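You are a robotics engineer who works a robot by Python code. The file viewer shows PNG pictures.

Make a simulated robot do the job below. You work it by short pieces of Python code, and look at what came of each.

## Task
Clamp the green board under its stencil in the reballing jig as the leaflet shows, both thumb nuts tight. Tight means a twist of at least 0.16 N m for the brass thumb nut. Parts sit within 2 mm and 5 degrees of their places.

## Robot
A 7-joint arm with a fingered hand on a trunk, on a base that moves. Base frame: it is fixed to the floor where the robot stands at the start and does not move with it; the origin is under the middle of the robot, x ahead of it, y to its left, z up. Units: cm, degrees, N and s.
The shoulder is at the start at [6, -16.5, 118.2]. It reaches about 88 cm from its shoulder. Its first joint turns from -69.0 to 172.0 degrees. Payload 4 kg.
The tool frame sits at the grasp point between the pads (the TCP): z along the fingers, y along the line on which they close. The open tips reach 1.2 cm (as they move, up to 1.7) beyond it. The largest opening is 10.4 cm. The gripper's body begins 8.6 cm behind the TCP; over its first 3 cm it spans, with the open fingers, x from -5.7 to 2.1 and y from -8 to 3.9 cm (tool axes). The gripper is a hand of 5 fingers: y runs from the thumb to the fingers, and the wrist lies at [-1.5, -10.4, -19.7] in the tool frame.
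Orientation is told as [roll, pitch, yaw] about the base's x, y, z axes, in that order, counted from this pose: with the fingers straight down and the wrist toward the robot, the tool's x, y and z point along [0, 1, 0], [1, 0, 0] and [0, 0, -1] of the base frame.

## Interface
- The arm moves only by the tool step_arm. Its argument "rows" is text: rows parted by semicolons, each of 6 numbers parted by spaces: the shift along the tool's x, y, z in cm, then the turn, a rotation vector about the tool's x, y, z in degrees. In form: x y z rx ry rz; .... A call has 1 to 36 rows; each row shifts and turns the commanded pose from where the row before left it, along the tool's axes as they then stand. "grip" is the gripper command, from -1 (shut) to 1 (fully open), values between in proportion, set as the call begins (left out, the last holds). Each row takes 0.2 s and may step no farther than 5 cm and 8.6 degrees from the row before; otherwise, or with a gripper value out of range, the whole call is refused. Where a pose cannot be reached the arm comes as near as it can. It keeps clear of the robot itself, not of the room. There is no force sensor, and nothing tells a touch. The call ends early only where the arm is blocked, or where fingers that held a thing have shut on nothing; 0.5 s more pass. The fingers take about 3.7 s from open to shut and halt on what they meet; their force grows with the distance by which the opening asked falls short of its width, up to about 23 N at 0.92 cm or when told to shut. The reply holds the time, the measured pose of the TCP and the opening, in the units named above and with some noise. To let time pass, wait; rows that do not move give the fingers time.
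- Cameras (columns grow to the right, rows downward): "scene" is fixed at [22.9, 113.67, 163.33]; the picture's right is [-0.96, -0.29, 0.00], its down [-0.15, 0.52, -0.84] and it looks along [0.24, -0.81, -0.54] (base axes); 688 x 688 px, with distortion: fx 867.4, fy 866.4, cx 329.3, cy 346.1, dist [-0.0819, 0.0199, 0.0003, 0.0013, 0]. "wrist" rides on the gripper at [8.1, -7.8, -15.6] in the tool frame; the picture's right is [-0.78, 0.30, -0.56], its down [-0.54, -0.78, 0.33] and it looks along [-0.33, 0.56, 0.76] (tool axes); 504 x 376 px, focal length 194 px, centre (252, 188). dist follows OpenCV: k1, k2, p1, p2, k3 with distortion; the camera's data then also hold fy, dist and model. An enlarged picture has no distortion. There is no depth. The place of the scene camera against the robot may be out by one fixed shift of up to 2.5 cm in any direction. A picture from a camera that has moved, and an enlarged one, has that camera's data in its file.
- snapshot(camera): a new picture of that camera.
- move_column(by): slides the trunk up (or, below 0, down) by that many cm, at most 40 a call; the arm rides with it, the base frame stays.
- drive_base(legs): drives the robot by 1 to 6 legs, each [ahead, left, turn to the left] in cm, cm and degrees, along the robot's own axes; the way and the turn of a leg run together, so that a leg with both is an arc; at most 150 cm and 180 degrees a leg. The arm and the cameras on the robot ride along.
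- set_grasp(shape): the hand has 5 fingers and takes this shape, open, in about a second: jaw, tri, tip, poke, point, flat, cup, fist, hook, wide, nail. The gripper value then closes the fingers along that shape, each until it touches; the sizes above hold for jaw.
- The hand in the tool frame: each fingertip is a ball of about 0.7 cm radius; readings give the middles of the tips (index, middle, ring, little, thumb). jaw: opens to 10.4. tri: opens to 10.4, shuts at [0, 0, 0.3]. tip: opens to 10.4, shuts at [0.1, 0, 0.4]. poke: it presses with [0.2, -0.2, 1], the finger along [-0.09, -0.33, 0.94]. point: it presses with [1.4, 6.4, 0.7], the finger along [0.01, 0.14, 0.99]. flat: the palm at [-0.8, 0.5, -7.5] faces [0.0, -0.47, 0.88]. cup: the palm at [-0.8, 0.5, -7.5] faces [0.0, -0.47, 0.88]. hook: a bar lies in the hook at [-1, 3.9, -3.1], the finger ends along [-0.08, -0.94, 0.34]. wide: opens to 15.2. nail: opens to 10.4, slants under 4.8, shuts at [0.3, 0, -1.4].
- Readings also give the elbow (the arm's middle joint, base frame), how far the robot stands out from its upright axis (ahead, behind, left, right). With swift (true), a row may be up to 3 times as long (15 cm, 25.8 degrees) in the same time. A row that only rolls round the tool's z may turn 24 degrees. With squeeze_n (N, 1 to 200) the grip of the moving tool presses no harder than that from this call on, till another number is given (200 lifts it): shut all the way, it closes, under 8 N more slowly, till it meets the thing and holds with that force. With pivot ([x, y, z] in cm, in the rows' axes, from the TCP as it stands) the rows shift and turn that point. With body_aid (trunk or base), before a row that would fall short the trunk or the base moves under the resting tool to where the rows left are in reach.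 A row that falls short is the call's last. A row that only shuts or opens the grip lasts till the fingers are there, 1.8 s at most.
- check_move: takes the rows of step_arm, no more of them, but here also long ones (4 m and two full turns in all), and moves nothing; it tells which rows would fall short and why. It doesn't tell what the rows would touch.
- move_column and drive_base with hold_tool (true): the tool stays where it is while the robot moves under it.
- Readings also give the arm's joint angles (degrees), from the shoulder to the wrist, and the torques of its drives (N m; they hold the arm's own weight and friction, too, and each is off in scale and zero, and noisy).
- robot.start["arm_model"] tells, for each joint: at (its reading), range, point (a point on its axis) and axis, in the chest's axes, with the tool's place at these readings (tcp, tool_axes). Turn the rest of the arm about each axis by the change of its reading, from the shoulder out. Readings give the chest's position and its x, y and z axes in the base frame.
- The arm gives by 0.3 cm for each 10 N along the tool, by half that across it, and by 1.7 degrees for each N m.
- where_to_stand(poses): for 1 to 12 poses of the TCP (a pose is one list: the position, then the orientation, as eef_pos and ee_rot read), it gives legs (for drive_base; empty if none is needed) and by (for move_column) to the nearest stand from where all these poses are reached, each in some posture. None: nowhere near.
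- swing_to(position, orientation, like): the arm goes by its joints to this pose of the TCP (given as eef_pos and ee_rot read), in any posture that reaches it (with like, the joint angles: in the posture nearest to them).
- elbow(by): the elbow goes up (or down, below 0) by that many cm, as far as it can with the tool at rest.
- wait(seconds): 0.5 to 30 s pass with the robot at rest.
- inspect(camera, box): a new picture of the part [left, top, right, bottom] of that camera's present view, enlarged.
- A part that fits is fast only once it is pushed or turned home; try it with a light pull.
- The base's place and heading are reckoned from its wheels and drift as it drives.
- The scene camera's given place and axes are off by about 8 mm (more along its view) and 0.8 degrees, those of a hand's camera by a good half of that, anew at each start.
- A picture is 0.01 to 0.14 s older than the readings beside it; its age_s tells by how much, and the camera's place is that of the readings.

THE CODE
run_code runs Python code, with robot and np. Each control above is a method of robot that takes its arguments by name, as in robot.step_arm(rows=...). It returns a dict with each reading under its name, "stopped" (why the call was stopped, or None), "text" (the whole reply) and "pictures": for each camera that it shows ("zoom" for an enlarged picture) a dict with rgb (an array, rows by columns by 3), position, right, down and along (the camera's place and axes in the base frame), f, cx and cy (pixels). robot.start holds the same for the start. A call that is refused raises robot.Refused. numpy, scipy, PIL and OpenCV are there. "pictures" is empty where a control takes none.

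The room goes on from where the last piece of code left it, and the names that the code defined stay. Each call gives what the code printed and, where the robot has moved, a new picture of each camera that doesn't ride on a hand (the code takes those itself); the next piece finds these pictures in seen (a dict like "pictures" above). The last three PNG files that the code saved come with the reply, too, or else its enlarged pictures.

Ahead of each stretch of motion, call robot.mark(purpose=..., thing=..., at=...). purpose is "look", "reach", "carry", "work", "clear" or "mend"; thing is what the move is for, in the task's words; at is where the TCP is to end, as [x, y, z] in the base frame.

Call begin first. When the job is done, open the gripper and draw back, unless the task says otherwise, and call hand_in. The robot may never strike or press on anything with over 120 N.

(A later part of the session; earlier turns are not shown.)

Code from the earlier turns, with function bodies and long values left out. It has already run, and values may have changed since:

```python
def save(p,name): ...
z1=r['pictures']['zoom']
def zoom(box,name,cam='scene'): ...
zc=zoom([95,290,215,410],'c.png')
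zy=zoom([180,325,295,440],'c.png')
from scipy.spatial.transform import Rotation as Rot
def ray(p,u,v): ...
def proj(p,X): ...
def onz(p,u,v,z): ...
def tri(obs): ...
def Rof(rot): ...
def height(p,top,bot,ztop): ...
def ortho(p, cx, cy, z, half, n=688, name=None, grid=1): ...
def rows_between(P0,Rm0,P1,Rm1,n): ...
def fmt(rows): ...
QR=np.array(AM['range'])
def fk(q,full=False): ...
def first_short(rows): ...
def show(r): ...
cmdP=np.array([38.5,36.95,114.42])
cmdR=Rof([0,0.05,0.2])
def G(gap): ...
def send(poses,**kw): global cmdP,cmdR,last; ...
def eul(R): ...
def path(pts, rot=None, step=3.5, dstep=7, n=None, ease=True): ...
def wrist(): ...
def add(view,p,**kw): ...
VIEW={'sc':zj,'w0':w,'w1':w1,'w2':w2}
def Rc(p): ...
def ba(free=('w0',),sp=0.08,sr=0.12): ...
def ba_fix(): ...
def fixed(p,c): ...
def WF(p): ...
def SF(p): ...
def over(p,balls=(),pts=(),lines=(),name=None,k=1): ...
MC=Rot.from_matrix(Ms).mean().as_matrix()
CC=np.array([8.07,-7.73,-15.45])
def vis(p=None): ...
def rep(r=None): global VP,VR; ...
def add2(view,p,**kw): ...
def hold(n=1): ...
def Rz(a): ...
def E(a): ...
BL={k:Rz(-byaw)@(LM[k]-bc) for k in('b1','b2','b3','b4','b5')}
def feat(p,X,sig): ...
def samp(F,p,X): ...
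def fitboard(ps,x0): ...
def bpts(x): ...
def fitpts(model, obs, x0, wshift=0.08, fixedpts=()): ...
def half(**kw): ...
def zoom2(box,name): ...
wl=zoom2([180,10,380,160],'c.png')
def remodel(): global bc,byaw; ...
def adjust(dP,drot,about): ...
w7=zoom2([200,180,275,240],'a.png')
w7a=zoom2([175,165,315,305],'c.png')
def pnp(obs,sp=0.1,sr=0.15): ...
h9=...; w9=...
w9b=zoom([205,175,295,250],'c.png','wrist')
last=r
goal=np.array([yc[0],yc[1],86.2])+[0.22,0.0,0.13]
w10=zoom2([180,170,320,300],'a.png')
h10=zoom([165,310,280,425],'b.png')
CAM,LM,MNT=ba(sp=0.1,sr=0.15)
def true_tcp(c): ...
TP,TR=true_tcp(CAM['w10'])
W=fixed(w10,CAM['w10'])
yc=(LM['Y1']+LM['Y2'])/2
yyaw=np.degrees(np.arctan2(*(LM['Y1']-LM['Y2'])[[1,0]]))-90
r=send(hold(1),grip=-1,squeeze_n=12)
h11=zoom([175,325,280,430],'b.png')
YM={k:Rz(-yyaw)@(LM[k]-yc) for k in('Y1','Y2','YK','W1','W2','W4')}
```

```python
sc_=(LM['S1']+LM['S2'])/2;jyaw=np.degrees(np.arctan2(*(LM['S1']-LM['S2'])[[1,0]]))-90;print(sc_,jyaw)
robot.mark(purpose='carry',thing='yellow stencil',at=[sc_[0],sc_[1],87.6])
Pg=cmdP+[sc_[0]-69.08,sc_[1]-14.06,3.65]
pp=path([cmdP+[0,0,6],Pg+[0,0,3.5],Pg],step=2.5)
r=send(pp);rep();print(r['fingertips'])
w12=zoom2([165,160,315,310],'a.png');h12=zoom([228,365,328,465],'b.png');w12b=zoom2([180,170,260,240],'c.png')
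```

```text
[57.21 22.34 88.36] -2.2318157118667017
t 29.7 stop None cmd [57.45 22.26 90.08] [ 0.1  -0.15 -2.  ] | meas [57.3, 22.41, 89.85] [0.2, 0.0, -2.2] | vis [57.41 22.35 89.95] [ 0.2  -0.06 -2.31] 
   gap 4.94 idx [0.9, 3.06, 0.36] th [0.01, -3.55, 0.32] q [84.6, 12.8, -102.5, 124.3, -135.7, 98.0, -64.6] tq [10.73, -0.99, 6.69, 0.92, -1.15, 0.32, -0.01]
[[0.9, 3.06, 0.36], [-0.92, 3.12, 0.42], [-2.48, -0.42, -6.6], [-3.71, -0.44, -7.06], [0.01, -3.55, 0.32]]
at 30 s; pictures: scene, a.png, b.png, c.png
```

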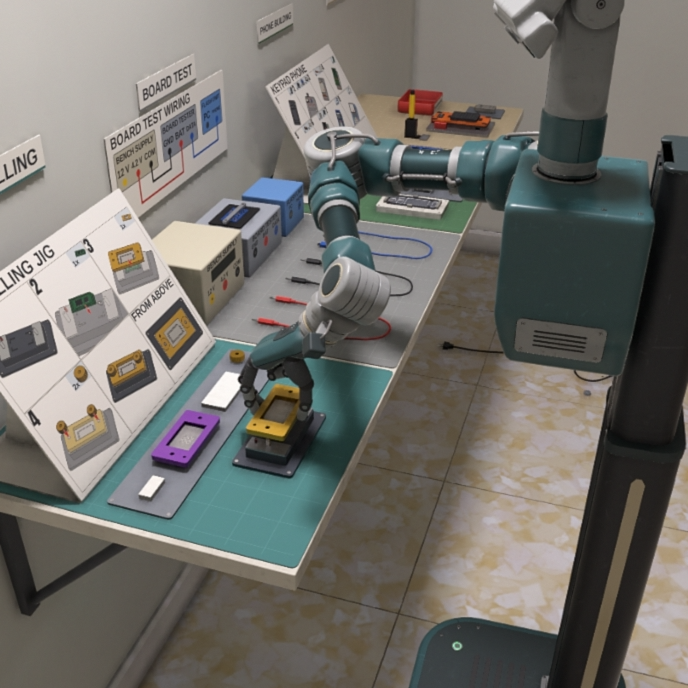

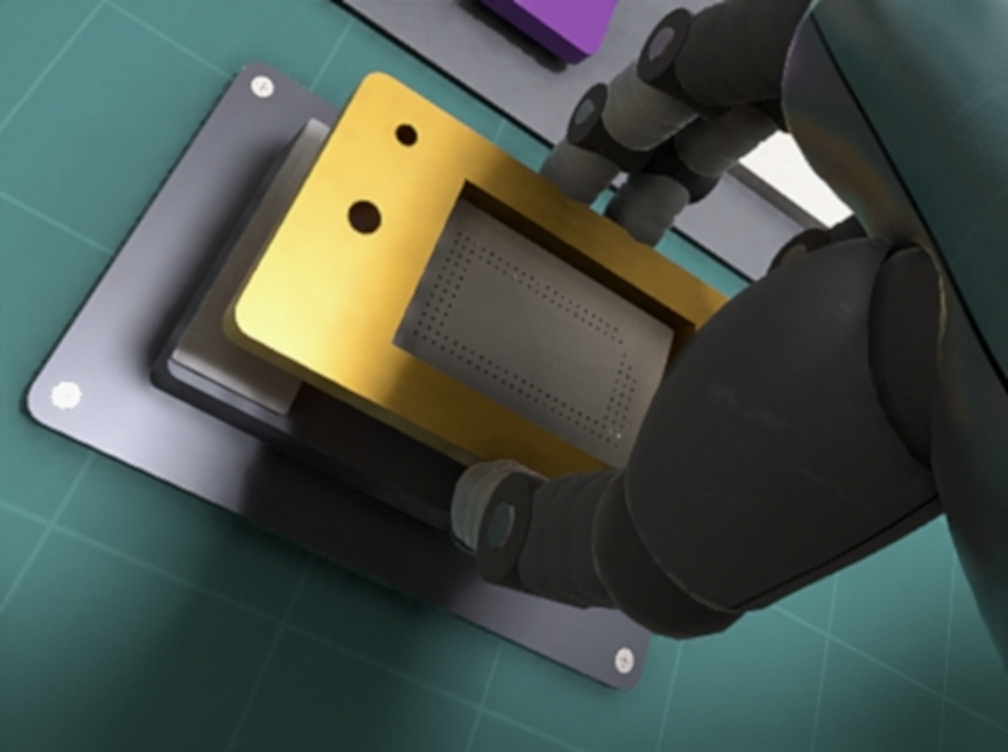

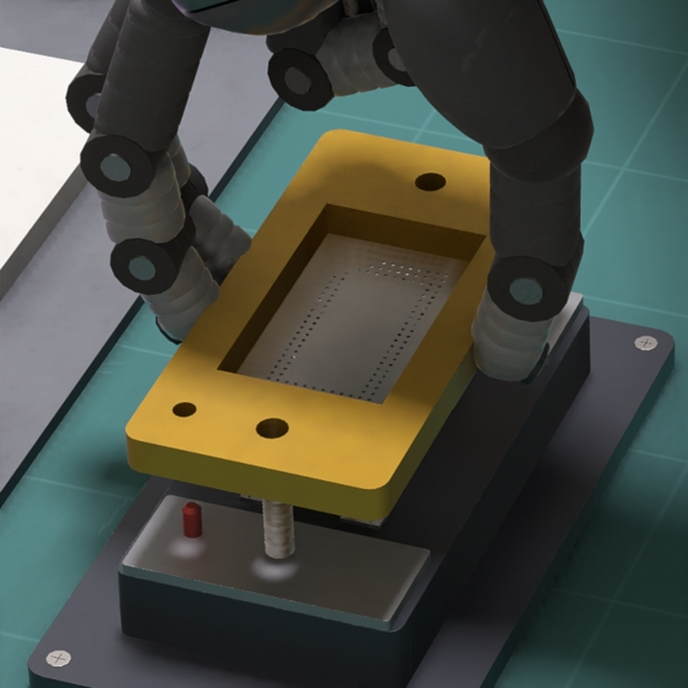

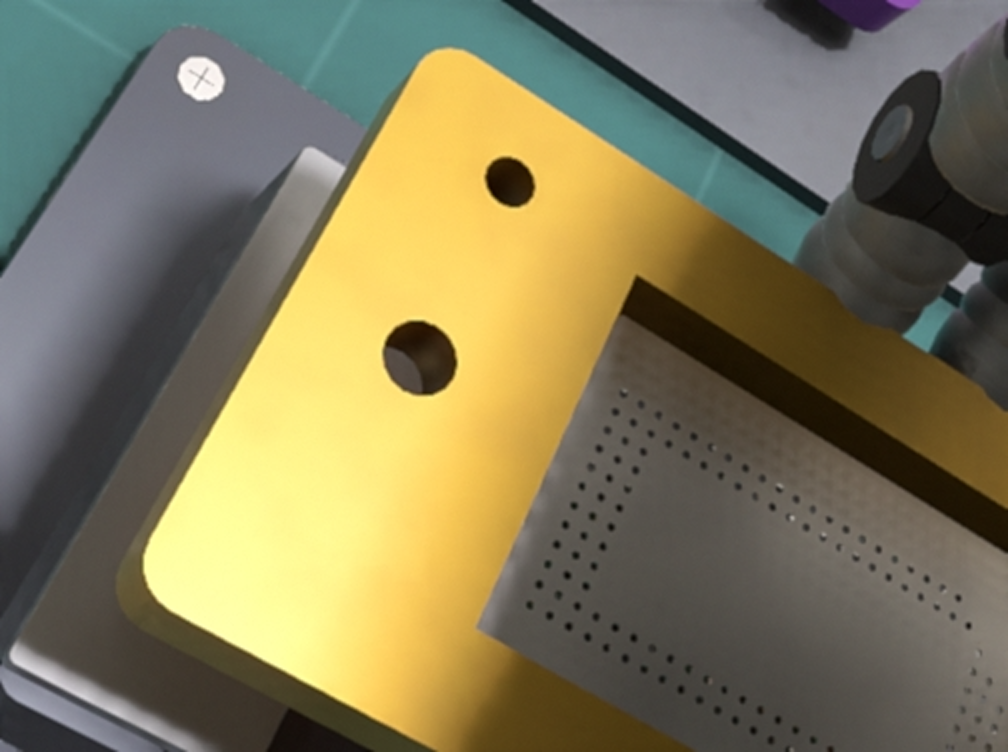

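```python
c12=pnp([(w12,half(A=(262,87),B=(66,395),C=(625,660))),(w12b,half(A=(201,78)))])
yw=half(YK=(510,181.5),Y1=(420,357.5),W1=(637,275),W2=(477,628))
y12=fitpts(YM,[('s',SF(h12),dict(YK=(184,409.5),Y1=(272.5,428),Y2=(430.5,181.5),W1=(217,369),W2=(383,404),W4=(327,203))),('w',fixed(w12b,c12),yw)],[57.2,22.3,89.8,0,0,-2.2],wshift=0.005)
def yerr(y):
    for a,b in(('Y1','S1'),('Y2','S2'),('YK','RP')): print(a,y[:3]+E(y[3:])@(YM[a]-[0,0,0.85])-LM[b])
yerr(y12)
```

```text
pnp [-0.05  0.03  0.01  0.03  0.03  0.03] 0.27
fit [57.18 22.43 89.88 -0.86 -0.45 -2.35  0.    0.    0.  ] rms 0.35
Y1 [-0.01  0.09  0.62]
Y2 [-0.03  0.06  0.73]
YK [0.02 0.07 1.64]
at 30 s; pictures: none, as the robot has not moved
```

```python
P,e=adjust([0.02,-0.075,-0.45],[0.8,0.4,0.1],y12[:3]-[0,0,0.85])
pp=path([P],e,n=2,ease=False);pp+=[(P+[0,0,-0.3*i],Rof(e)) for i in(1,2)]
r=send(pp);rep()
w13=zoom2([165,160,315,310],'a.png');h13=zoom([228,365,328,465],'b.png')
over(SF(h13),pts=[np.r_[sc_[:2],88.83]+Rz(jyaw)@v for v in YM.values()],name='b.png');
```

```text
t 30.8 stop None cmd [57.48 22.18 89.03] [ 0.89  0.28 -1.9 ] | meas [57.31, 22.22, 88.87] [0.9, 0.3, -2.1] | vis [57.4  22.27 88.89] [ 1.09  0.37 -2.21] 
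   gap 4.94 idx [0.9, 3.06, 0.36] th [0.01, -3.55, 0.32] q [83.6, 13.5, -103.6, 124.1, -137.3, 96.5, -64.3] tq [10.66, -0.97, 6.32, 1.26, -1.2, 0.4, 0.12]
at 31 s; pictures: scene, a.png, b.png
```

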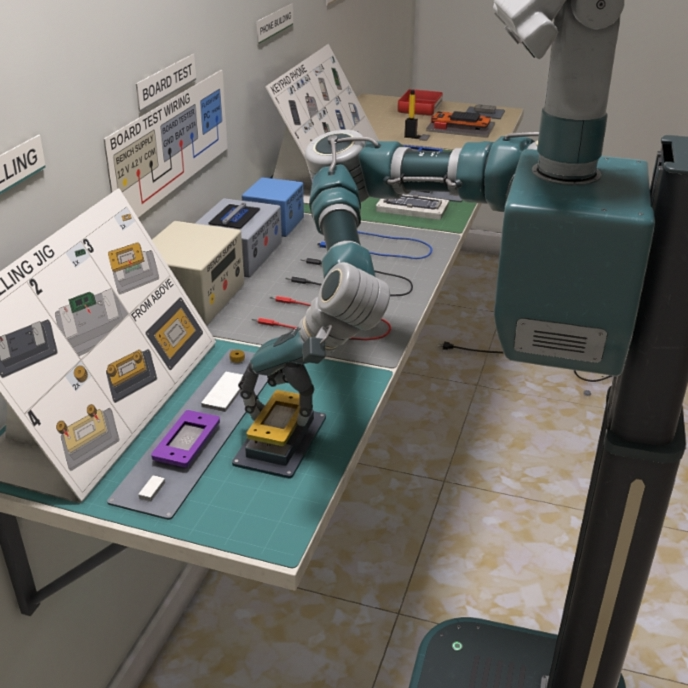

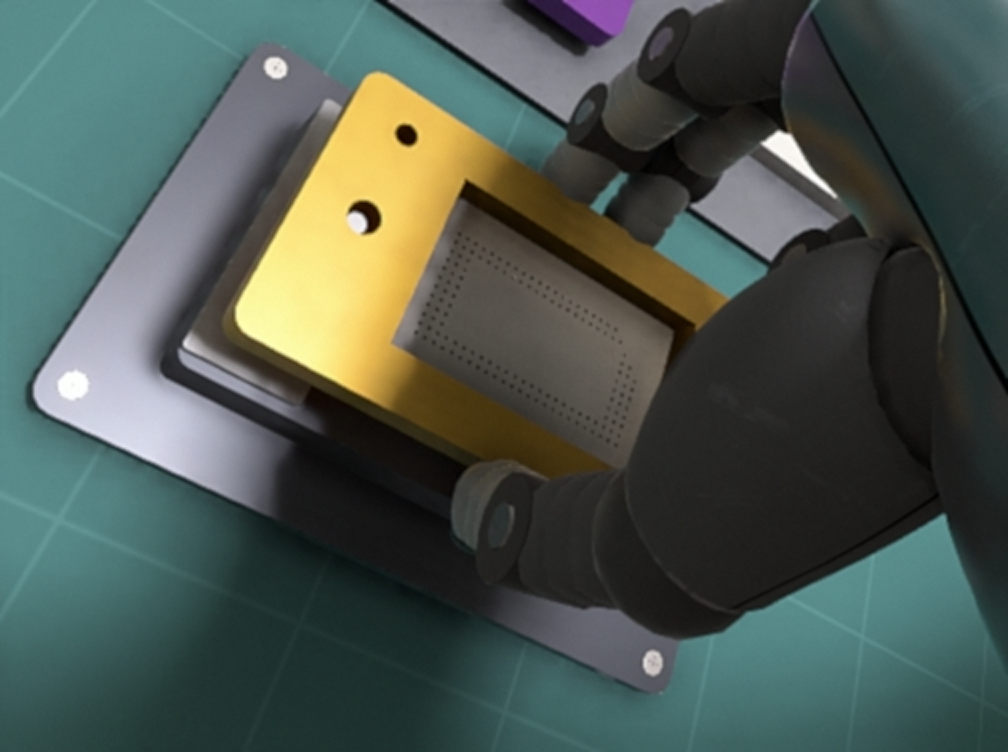

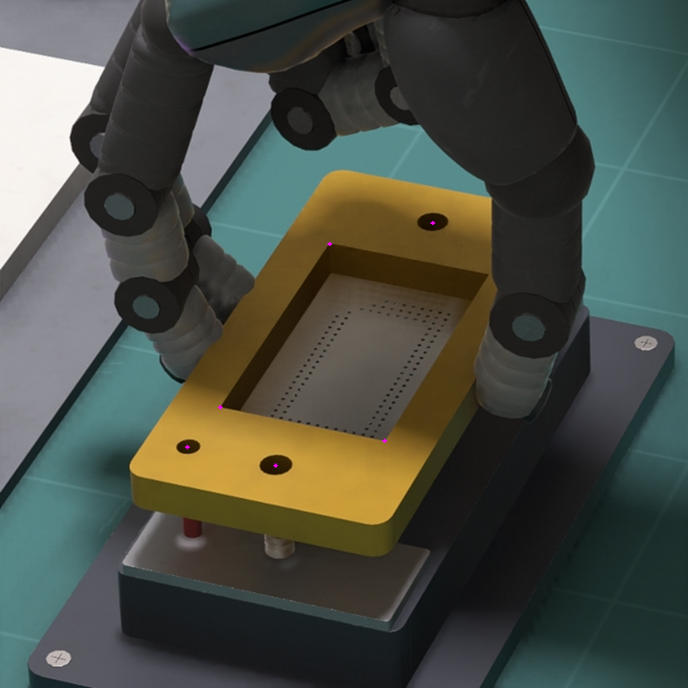

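```python
r=send(path([cmdP+[0,0,-1.45]],n=5));rep()
w14=zoom2([165,160,315,310],'a.png');h14=zoom([228,375,328,475],'b.png')
over(SF(h14),pts=[np.r_[sc_[:2],87.47]+Rz(jyaw)@v for v in YM.values()],name='b.png');
hn=zoom([205,325,285,405],'c.png')
```

```text
t 32.1 stop None cmd [57.48 22.18 87.58] [ 0.89  0.28 -1.9 ] | meas [57.27, 22.21, 87.51] [1.0, 0.0, -2.1] | vis [57.35 22.28 87.64] [ 0.99  0.   -2.12] 
   gap 4.98 idx [0.9, 3.06, 0.36] th [0.01, -3.55, 0.32] q [82.5, 13.3, -105.2, 123.4, -139.4, 95.8, -63.7] tq [9.07, -0.7, 4.43, 1.61, -0.03, -0.06, 0.08]
at 32 s; pictures: scene, a.png, b.png, c.png
```

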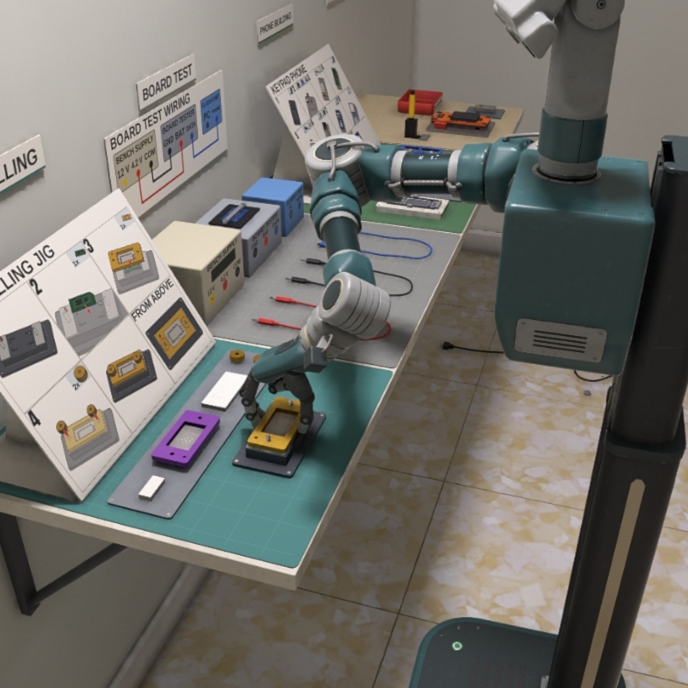

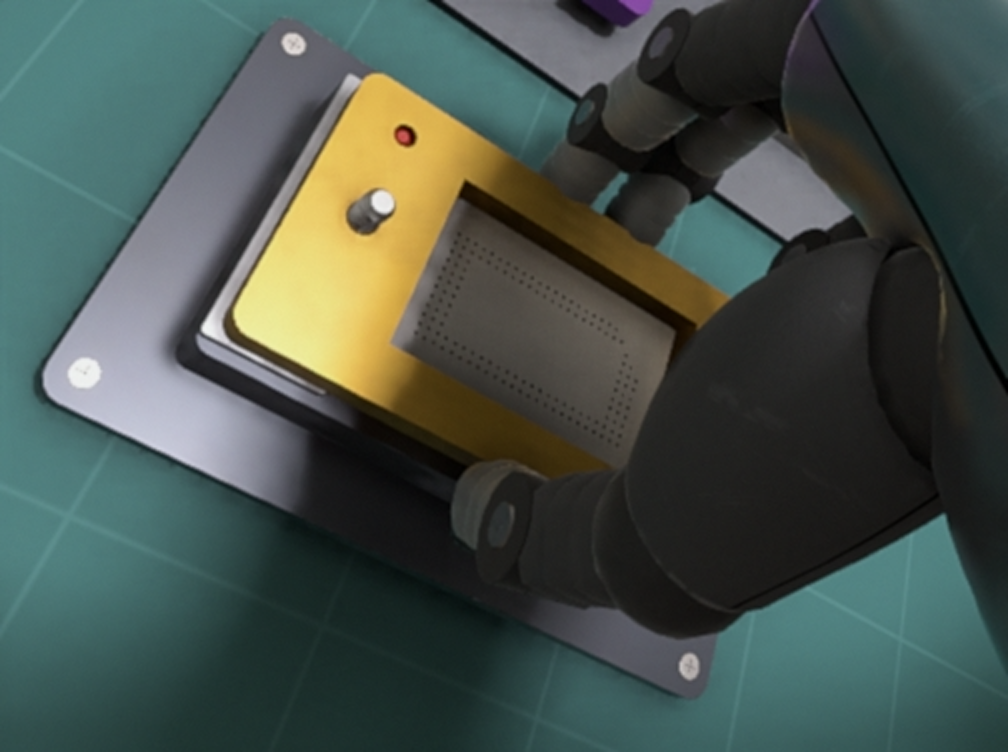

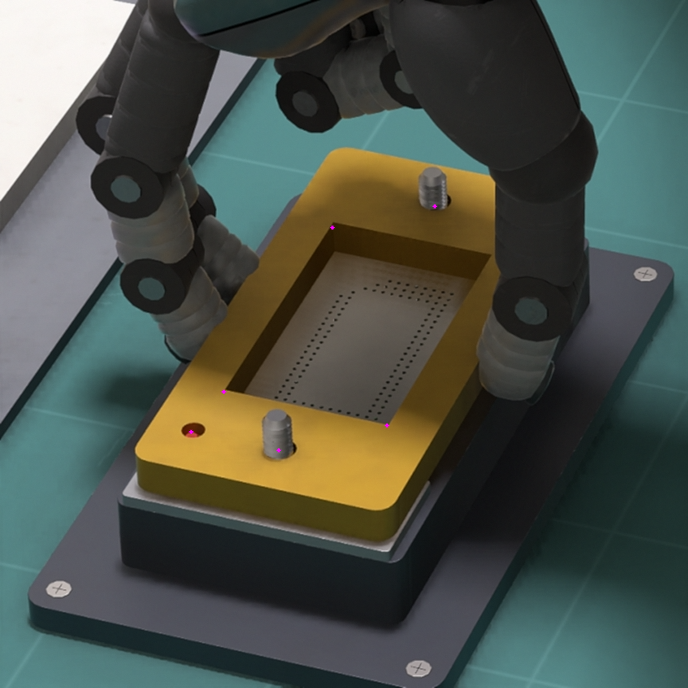

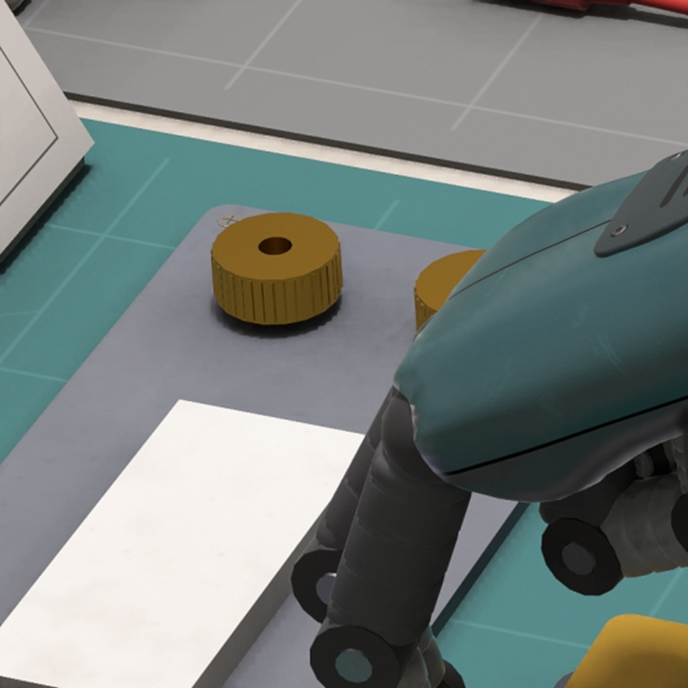

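```python
def chk(wps):
    rows=[];P,R=cmdP.copy(),cmdR.copy()
    for p,yaw in wps:
        Rn=Rof([0,0,yaw]);rows+=rows_between(P,R,p,Rn,1);P,R=np.array(p,float),Rn
    return first_short(rows)
for y0 in(50,60,70,80,90):
    print(y0,chk([([57.5,22,91],0),([66.8,5,89],y0),([66.8,5,86],y0),([57.2,18,92],y0),([57.2,18,89],y0)]+[([57.2,18,89],y0-20*i) for i in range(1,19)]+[([57.2,18,89],y0-360+30*i) for i in range(1,13)]))
for y0 in(50,60,70,80,90):
    print(y0,chk([([57.5,22,91],0),([71,4.8,89],y0),([71,4.8,86],y0),([57.5,26.7,92],y0),([57.5,26.7,89],y0)]+[([57.5,26.7,89],y0-20*i) for i in range(1,19)]+[([57.5,26.7,89],y0-360+30*i) for i in range(1,13)]))
def ik(q,P,R):
    q=np.array(q,float);Ch=np.array(last['chest axes']).T;c=np.array(last['chest position'])
    for it in range(30):
        p,Rt,J,ps=fk(q,True);e=np.r_[(Ch.T@(P-c)-p)/30,Rot.from_matrix(Ch.T@R@Rt.T).as_rotvec()];J[:3]/=30
        q=np.clip(q+np.degrees(J.T@np.linalg.solve(J@J.T+1e-4*np.eye(6),e)),QR[:,0],QR[:,1])
    return q,ps@Ch.T+c,np.linalg.norm(e)
q=last['joint angles']
for yaw in list(range(0,61,5))+list(range(55,-301,-5)):
    q,ps,e=ik(q,np.array([57.2,18,89]),Rof([0,0,yaw]))
    if yaw%30==0: print(yaw,q.round(0),'elbow',ps[3].round(0),'wrist',ps[5].round(0),round(e,3))
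print('rest',onz(SF(hn),180,400,85.32))
```

```text
50 (None, '')
60 (2, '(row 2: joint 7 at its end (1 is at the shoulder); short by ')
70 (2, '(row 2: joint 7 at its end (1 is at the shoulder); short by ')
80 (2, '(row 2: joint 7 at its end (1 is at the shoulder); short by ')
90 (2, '(row 2: joint 7 at its end (1 is at the shoulder); short by ')
50 (23, '(row 23: joint 5, 7 at its end (1 is at the shoulder); short')
60 (2, '(row 2: joint 7 at its end (1 is at the shoulder); short by ')
70 (2, '(row 2: joint 7 at its end (1 is at the shoulder); short by ')
80 (2, '(row 2: joint 7 at its end (1 is at the shoulder); short by ')
90 (2, '(row 2: joint 7 at its end (1 is at the shoulder); short by ')
0 [  85.   21. -106.  130. -139.   94.  -67.] elbow [ 56. -14. 115.] wrist [ 47.  17. 109.] 0.0
30 [  90.   31. -111.  132. -143.   68.  -94.] elbow [ 54. -19. 118.] wrist [ 49.  11. 109.] 0.0
60 [  98.   35. -119.  127. -130.   39. -128.] elbow [ 53. -21. 121.] wrist [ 53.   8. 109.] 0.0
30 [  90.   31. -111.  132. -143.   68.  -94.] elbow [ 54. -19. 117.] wrist [ 49.  11. 109.] 0.0
0 [  85.   21. -106.  130. -139.   94.  -67.] elbow [ 56. -14. 115.] wrist [ 47.  17. 109.] 0.0
-30 [  79.   13.  -99.  122. -130.  114.  -44.] elbow [ 57.  -9. 111.] wrist [ 47.  22. 109.] 0.0
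-60 [  85.    5. -103.  110. -108.  115.  -15.] elbow [ 58.  -4. 115.] wrist [ 51.  26. 109.] 0.0
-90 [  86.    3. -102.   99.  -91.  115.    8.] elbow [ 58.  -3. 115.] wrist [ 56.  28. 109.] 0.0
-120 [ 83.   4. -98.  90. -80. 114.  30.] elbow [ 58.  -4. 114.] wrist [ 61.  28. 109.] 0.0
-150 [ 80.   9. -94.  86. -71. 108.  52.] elbow [ 57.  -6. 112.] wrist [ 65.  25. 109.] 0.0
-180 [ 78.  16. -91.  88. -66.  97.  74.] elbow [ 56. -10. 111.] wrist [ 68.  19. 109.] 0.0
-210 [ 76.  25. -89.  95. -66.  81.  97.] elbow [ 55. -15. 111.] wrist [ 67.  14. 109.] 0.0
-240 [ 76.  34. -89. 106. -74.  63. 125.] elbow [ 52. -20. 111.] wrist [ 64.  10. 109.] 0.0
-270 [ 77.  40. -93. 118. -95.  49. 165.] elbow [ 51. -23. 112.] wrist [ 59.   8. 109.] 0.0
-300 [  20.   12.  -31.  127. -144.   98.  172.] elbow [37. -9. 87.] wrist [ 53.   8. 109.] 0.0
rest [70.93  9.48 85.32]
at 32 s; pictures: scene
```

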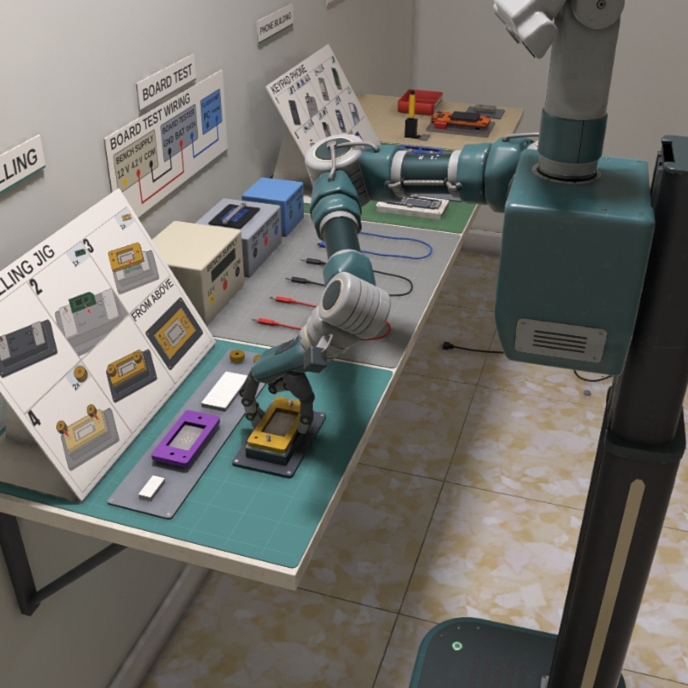

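```python
Wl=fixed(wl,CAM['w6'])
L1,e1=tri([(SF(zc),402,309),(Wl,434,270.5)]);L2,e2=tri([(SF(zc),239,379),(Wl,374.5,177.5)]);print(L1,e1,L2,e2,'foot',onz(SF(hn),85,165,84.3))
print('supply',onz(SF(z1),502,305,84.3),onz(SF(z1),580,232,84.3))
if L1[0]-(L1[2]-90)*0.5>79:
    robot.mark(purpose='clear',thing='yellow stencil',at=[57.4,22.2,90.5])
    r=send(hold(1),grip=G(6.6));rep()
    r=send([(cmdP+[0,0,0.8],cmdR),(cmdP+[0.05,-0.05,2.0],cmdR),(cmdP+[0.4,-0.5,3.4],cmdR)]);rep()
    NA=LM['NA'];robot.mark(purpose='reach',thing='brass thumb nut',at=[NA[0],NA[1],85.85])
    Pg=np.array([NA[0]+0.15,NA[1]-0.08,88.0])
    r=send(path([cmdP+[2,-2.5,2.5],Pg+[0,0,5],Pg],[0,0,40],step=3),grip=G(4.0));rep();print(r['fingertips'])
    w15=zoom2([195,175,315,295],'a.png');h15=zoom([195,300,285,390],'b.png');hs=zoom([228,380,328,480],'c.png')
```

```text
[80.02 11.6  90.26] [0.01, 0.01] [81.27 18.4  91.97] [0.01, 0.01] foot [76.57  0.83 84.3 ]
supply [80.57 -4.3  84.3 ] [ 78.91 -18.33  84.3 ]
t 33.6 stop None cmd [57.48 22.18 87.58] [ 0.89  0.28 -1.9 ] | meas [57.34, 22.27, 87.34] [1.1, 0.3, -2.1] | vis [57.24 22.24 87.42] [ 1.07  0.35 -2.08] 
   gap 6.66 idx [0.9, 3.94, 0.41] th [-0.04, -4.07, 0.3] q [82.3, 13.4, -105.3, 123.4, -139.4, 95.6, -63.7] tq [10.92, -0.18, 5.97, 1.42, -0.98, 0.37, 0.04]
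t 34.6 stop None cmd [57.88 21.68 90.98] [ 0.89  0.28 -1.9 ] | meas [57.77, 21.69, 90.65] [1.1, 0.3, -2.1] | vis [57.59 21.75 90.92] [ 1.06  0.36 -2.1 ] 
   gap 6.61 idx [0.9, 3.94, 0.41] th [-0.04, -4.07, 0.3] q [85.7, 14.8, -101.6, 125.3, -134.6, 96.9, -65.5] tq [10.85, -0.88, 6.37, 0.49, -0.91, 0.28, -0.02]
t 37.4 stop None cmd [71.    4.75 88.  ] [ 0.  0. 40.] | meas [70.63, 4.68, 87.68] [0.2, 0.1, 39.9] | vis [70.76  4.81 87.78] [ 0.27  0.13 39.97] 
   gap 3.98 idx [0.93, 2.67, 0.42] th [0.1, -2.79, 0.32] q [91.5, 50.7, -110.8, 109.9, -115.9, 37.8, -147.7] tq [11.02, -0.98, 7.14, 0.7, -0.5, -0.64, 0.11]
[[0.93, 2.67, 0.42], [-0.95, 2.73, 0.47], [-2.54, -0.68, -5.59], [-3.67, -0.82, -6.27], [0.1, -2.79, 0.32]]
at 37 s; pictures: scene, a.png, b.png, c.png
```

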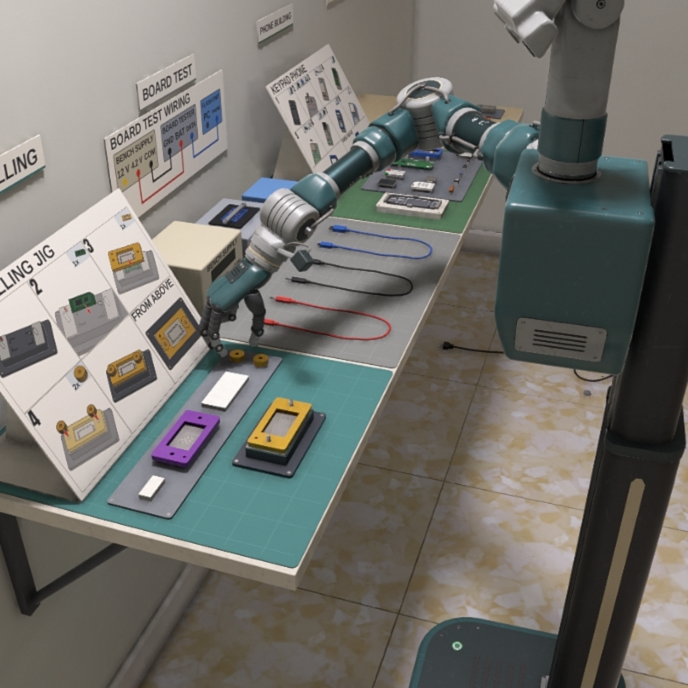

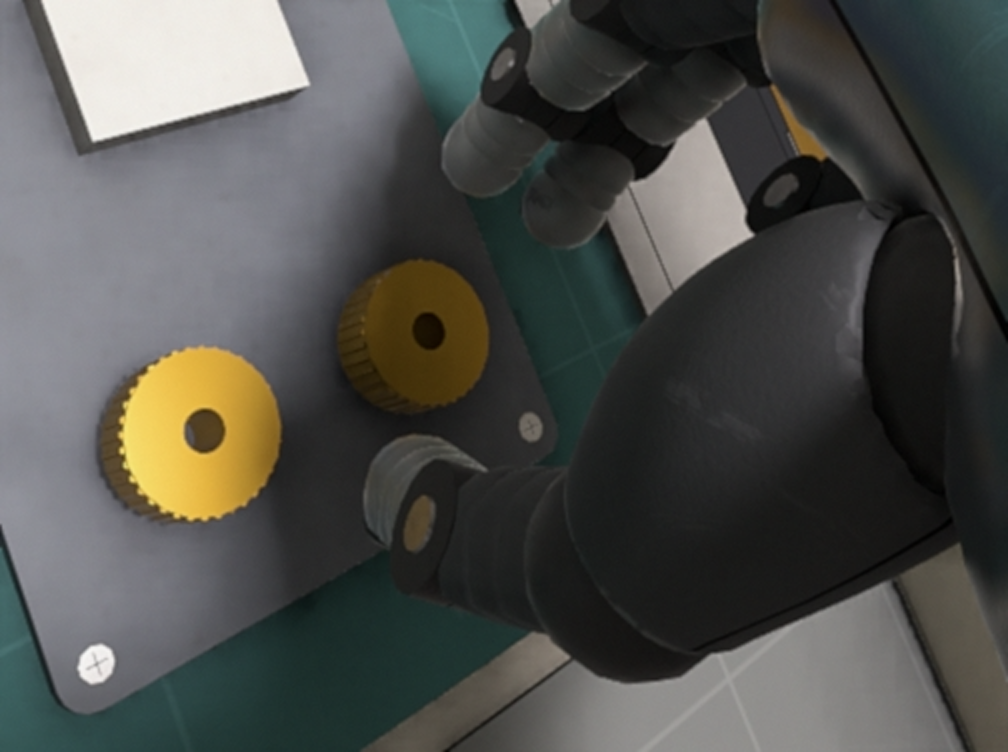

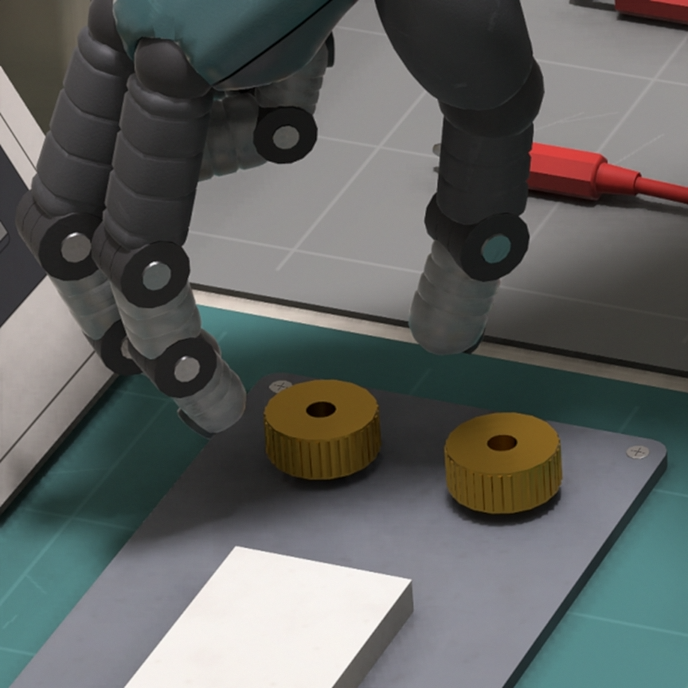

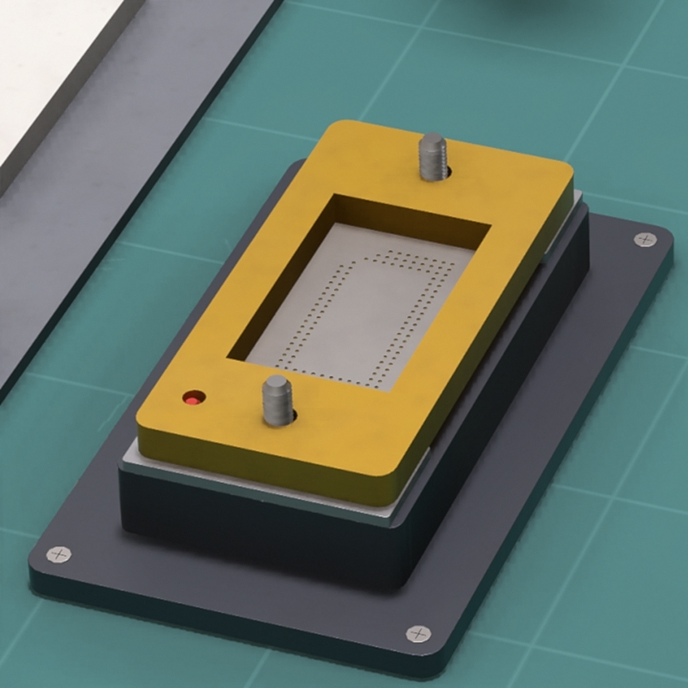

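```python
VIEW['w15']=w15
add2('w15',w15,NA=(428.5,330.5),NB=(204.5,430.5),T3=(96.5,664),T4=(530.5,427),R1=(310,85),R2=(92,142),i15=(479,160),t15=(411,492))
add('sc',h15,NA=(321,409),NB=(502,443),T3=(637.5,452),T4=(280,386),R1=(236,547),R2=(412,580),i15=(213,400),t15=(446,318))
CAM,LM,MNT=ba(sp=0.07,sr=0.1)
for k in('A','B','C','S1','S2','RP','PD1','NA','NB','T1','T2','T3','T4'): print(k,LM[k],end='; ')
TP,TR=true_tcp(CAM['w15']);print('\n',TP,eul(TR),TR.T@(LM['i15']-TP),TR.T@(LM['t15']-TP),TR.T@(LM['NA']-TP))
W=fixed(w15,CAM['w15']);ft=last['fingertips']
over(W,balls=[(TP+TR@ft[0],.69),(TP+TR@ft[1],.69),(TP+TR@ft[4],.79)],name='a.png',k=2);over(SF(h15),balls=[(TP+TR@ft[0],.69),(TP+TR@ft[1],.69),(TP+TR@ft[4],.79)],name='b.png');
```

```text
rms 0.4528141895539817 mount [ 0.1  -0.05 -0.03  0.25 -0.65  0.11]
sc [-0.85  0.81 -1.2  -0.24 -0.49 -0.19]
w0 [-0.07 -0.03  0.09 -0.11  0.11 -0.05]
w1 [-0.01 -0.01  0.01  0.02  0.02 -0.03]
w2 [ 0.03  0.01 -0.03  0.03  0.01 -0.03]
w3 [ 0.02 -0.06  0.   -0.02 -0.01 -0.  ]
w6 [-0.1   0.04 -0.05  0.04  0.02  0.04]
w9 [ 0.04  0.07  0.04  0.02 -0.04  0.04]
w10 [-0.01 -0.02 -0.02 -0.    0.01 -0.  ]
w7 [ 0.04 -0.04  0.03 -0.02 -0.05 -0.01]
w15 [-0.01 -0.    0.02 -0.01  0.01  0.02]
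A [61.37 29.13 84.8 ]; B [53.59 29.43 84.81]; C [53.06 15.7  84.8 ]; S1 [57.38 26.78 88.34]; S2 [57.03 18.01 88.34]; RP [59.26 26.7  87.35]; PD1 [60.24 25.68 86.6 ]; NA [70.85  4.87 85.84]; NB [66.66  5.02 85.81]; T1 [74.32 41.12 84.62]; T2 [65.94 41.43 84.62]; T3 [64.49  2.68 84.5 ]; T4 [72.87  2.39 84.55]; 
 [70.76  4.81 87.8 ] [ 0.27  0.15 39.99] [0.79 2.66 0.6 ] [ 0.03 -2.82  0.41] [-0.02  0.11  1.96]
at 37 s; pictures: a.png, b.png
```

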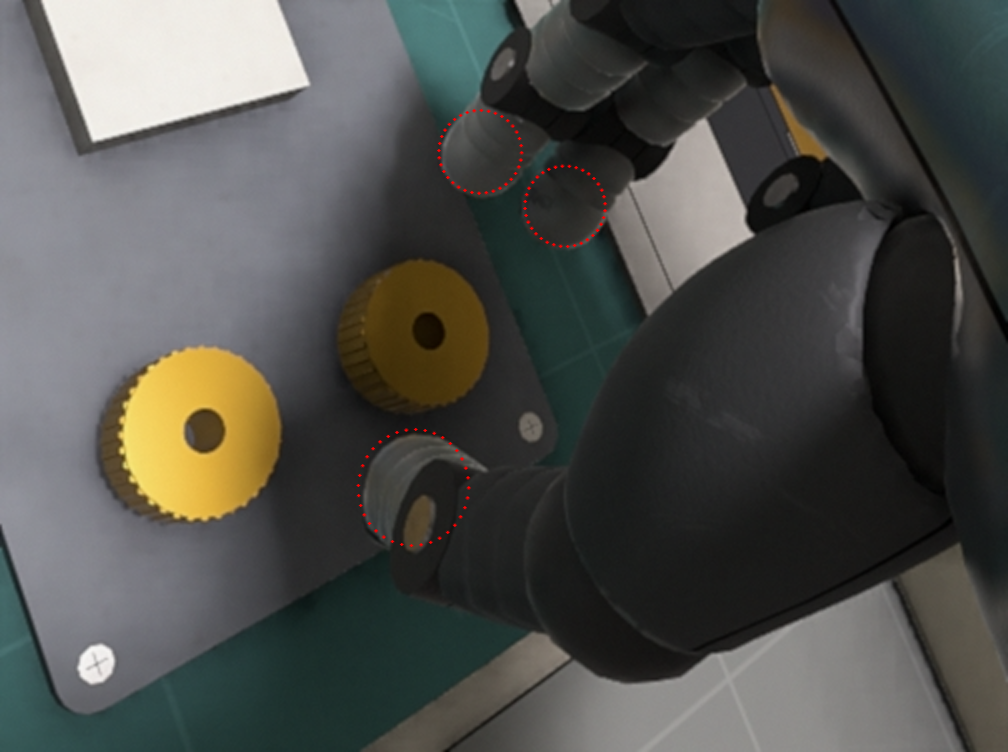

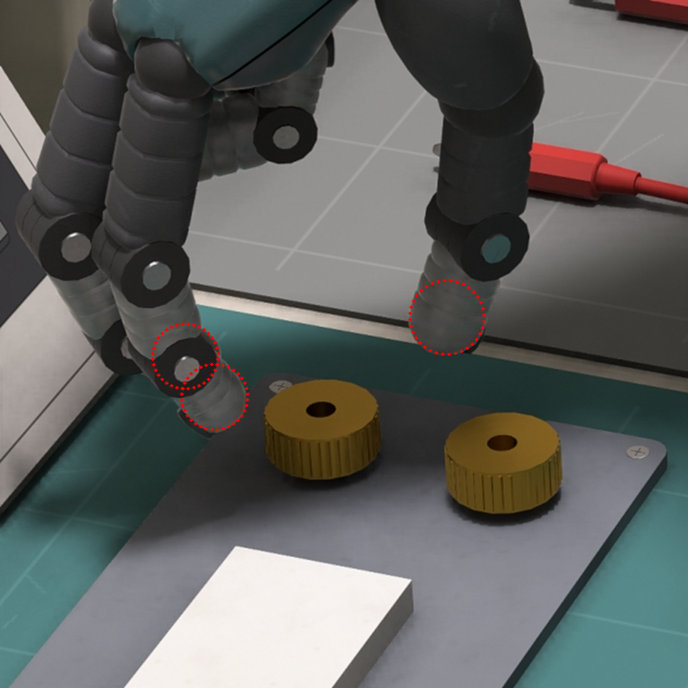

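```python
r=send(path([cmdP+[0.11,0.09,-1.84]],n=4));rep()
r=send(hold(1),grip=-1,squeeze_n=10);rep();print(r['fingertips'])
NBOX=[215,195,290,275]
w16=zoom2(NBOX,'a.png');h16=zoom([205,325,275,395],'b.png')
```

```text
t 38.5 stop None cmd [71.11  4.84 86.16] [ 0.  0. 40.] | meas [70.88, 4.88, 85.94] [0.2, 0.1, 39.9] | vis [70.8   4.84 86.08] [ 0.26  0.12 39.82] 
   gap 3.98 idx [0.93, 2.67, 0.42] th [0.1, -2.79, 0.32] q [89.1, 50.0, -111.0, 108.6, -118.4, 36.4, -146.7] tq [10.82, 0.58, 7.04, 0.9, -0.48, -0.81, 0.09]
t 40.2 stop None cmd [71.11  4.84 86.16] [ 0.  0. 40.] | meas [70.89, 4.91, 85.95] [0.2, 0.1, 39.9] | vis [70.81  4.87 86.09] [ 0.27  0.07 39.8 ] 
   gap 1.53 idx [0.93, 1.27, 0.35] th [0.03, -1.67, 0.33] q [89.1, 49.9, -110.9, 108.5, -118.4, 36.4, -146.6] tq [10.76, -0.71, 7.3, 0.36, -0.46, -0.73, 0.08]
[[0.93, 1.27, 0.35], [-0.88, 1.46, 0.37], [-2.47, -0.73, -5.94], [-3.56, -0.79, -6.45], [0.03, -1.67, 0.33]]
at 40 s; pictures: scene, a.png, b.png
```

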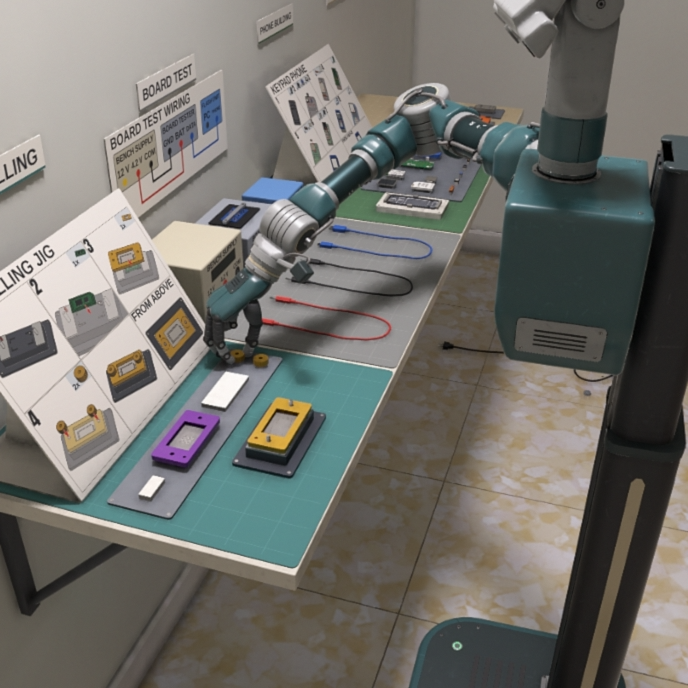

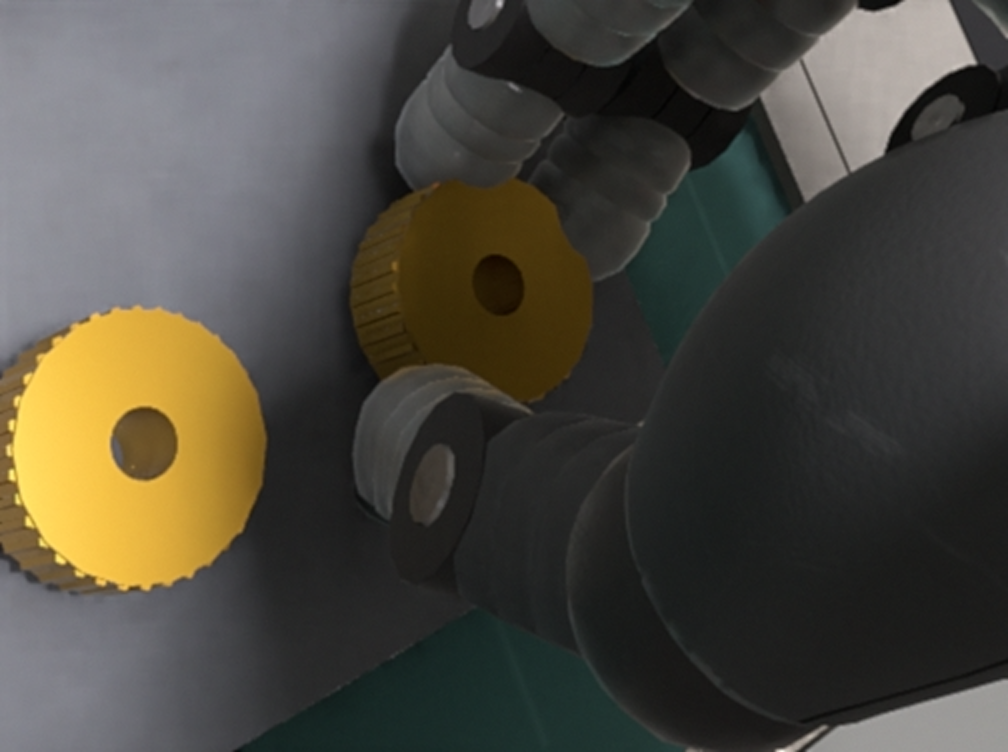

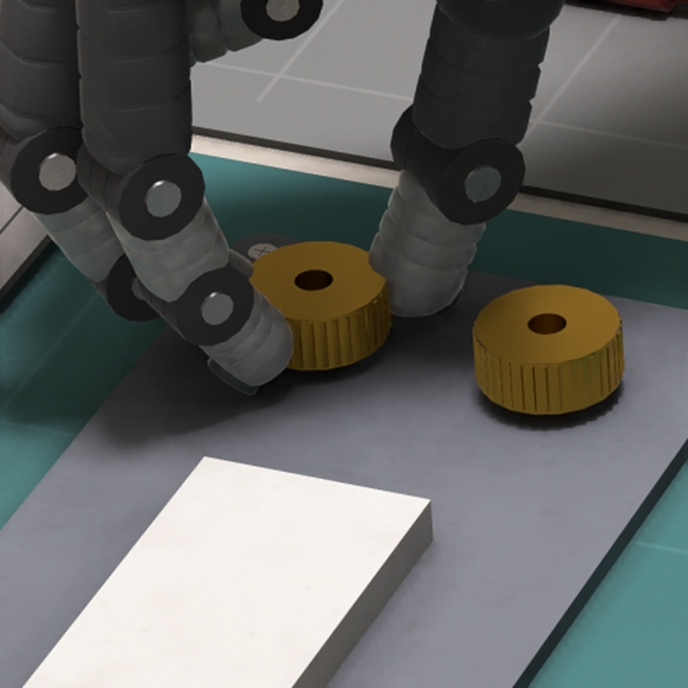

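```python
S2=LM['S2'];robot.mark(purpose='carry',thing='brass thumb nut',at=[S2[0],S2[1],89.6])
Pg=cmdP+[S2[0]-70.85-0.08,S2[1]-4.87,4.3]
r=send(path([cmdP+[0,0,7],Pg+[0,0,3.5],Pg],step=2.5));rep();print(r['fingertips'])
w17=zoom2([130,100,330,330],'a.png');h17=zoom([258,355,322,419],'b.png');w17b=zoom2(NBOX,'c.png')
```

```text
t 43.4 stop None cmd [57.21 17.98 90.46] [ 0.  0. 40.] | meas [57.08, 18.08, 90.21] [0.2, 0.1, 39.9] | vis [56.92 18.13 90.34] [ 0.26  0.23 39.78] 
   gap 1.67 idx [0.93, 1.27, 0.35] th [0.08, -1.79, 0.33] q [89.1, 34.9, -106.0, 132.4, -137.4, 62.4, -108.5] tq [10.17, -0.06, 6.39, 1.4, -1.05, -0.28, 0.1]
[[0.93, 1.27, 0.35], [-0.84, 1.39, 0.38], [-2.46, -0.53, -6.5], [-3.68, -0.52, -7.08], [0.08, -1.79, 0.33]]
at 43 s; pictures: scene, a.png, b.png, c.png
```

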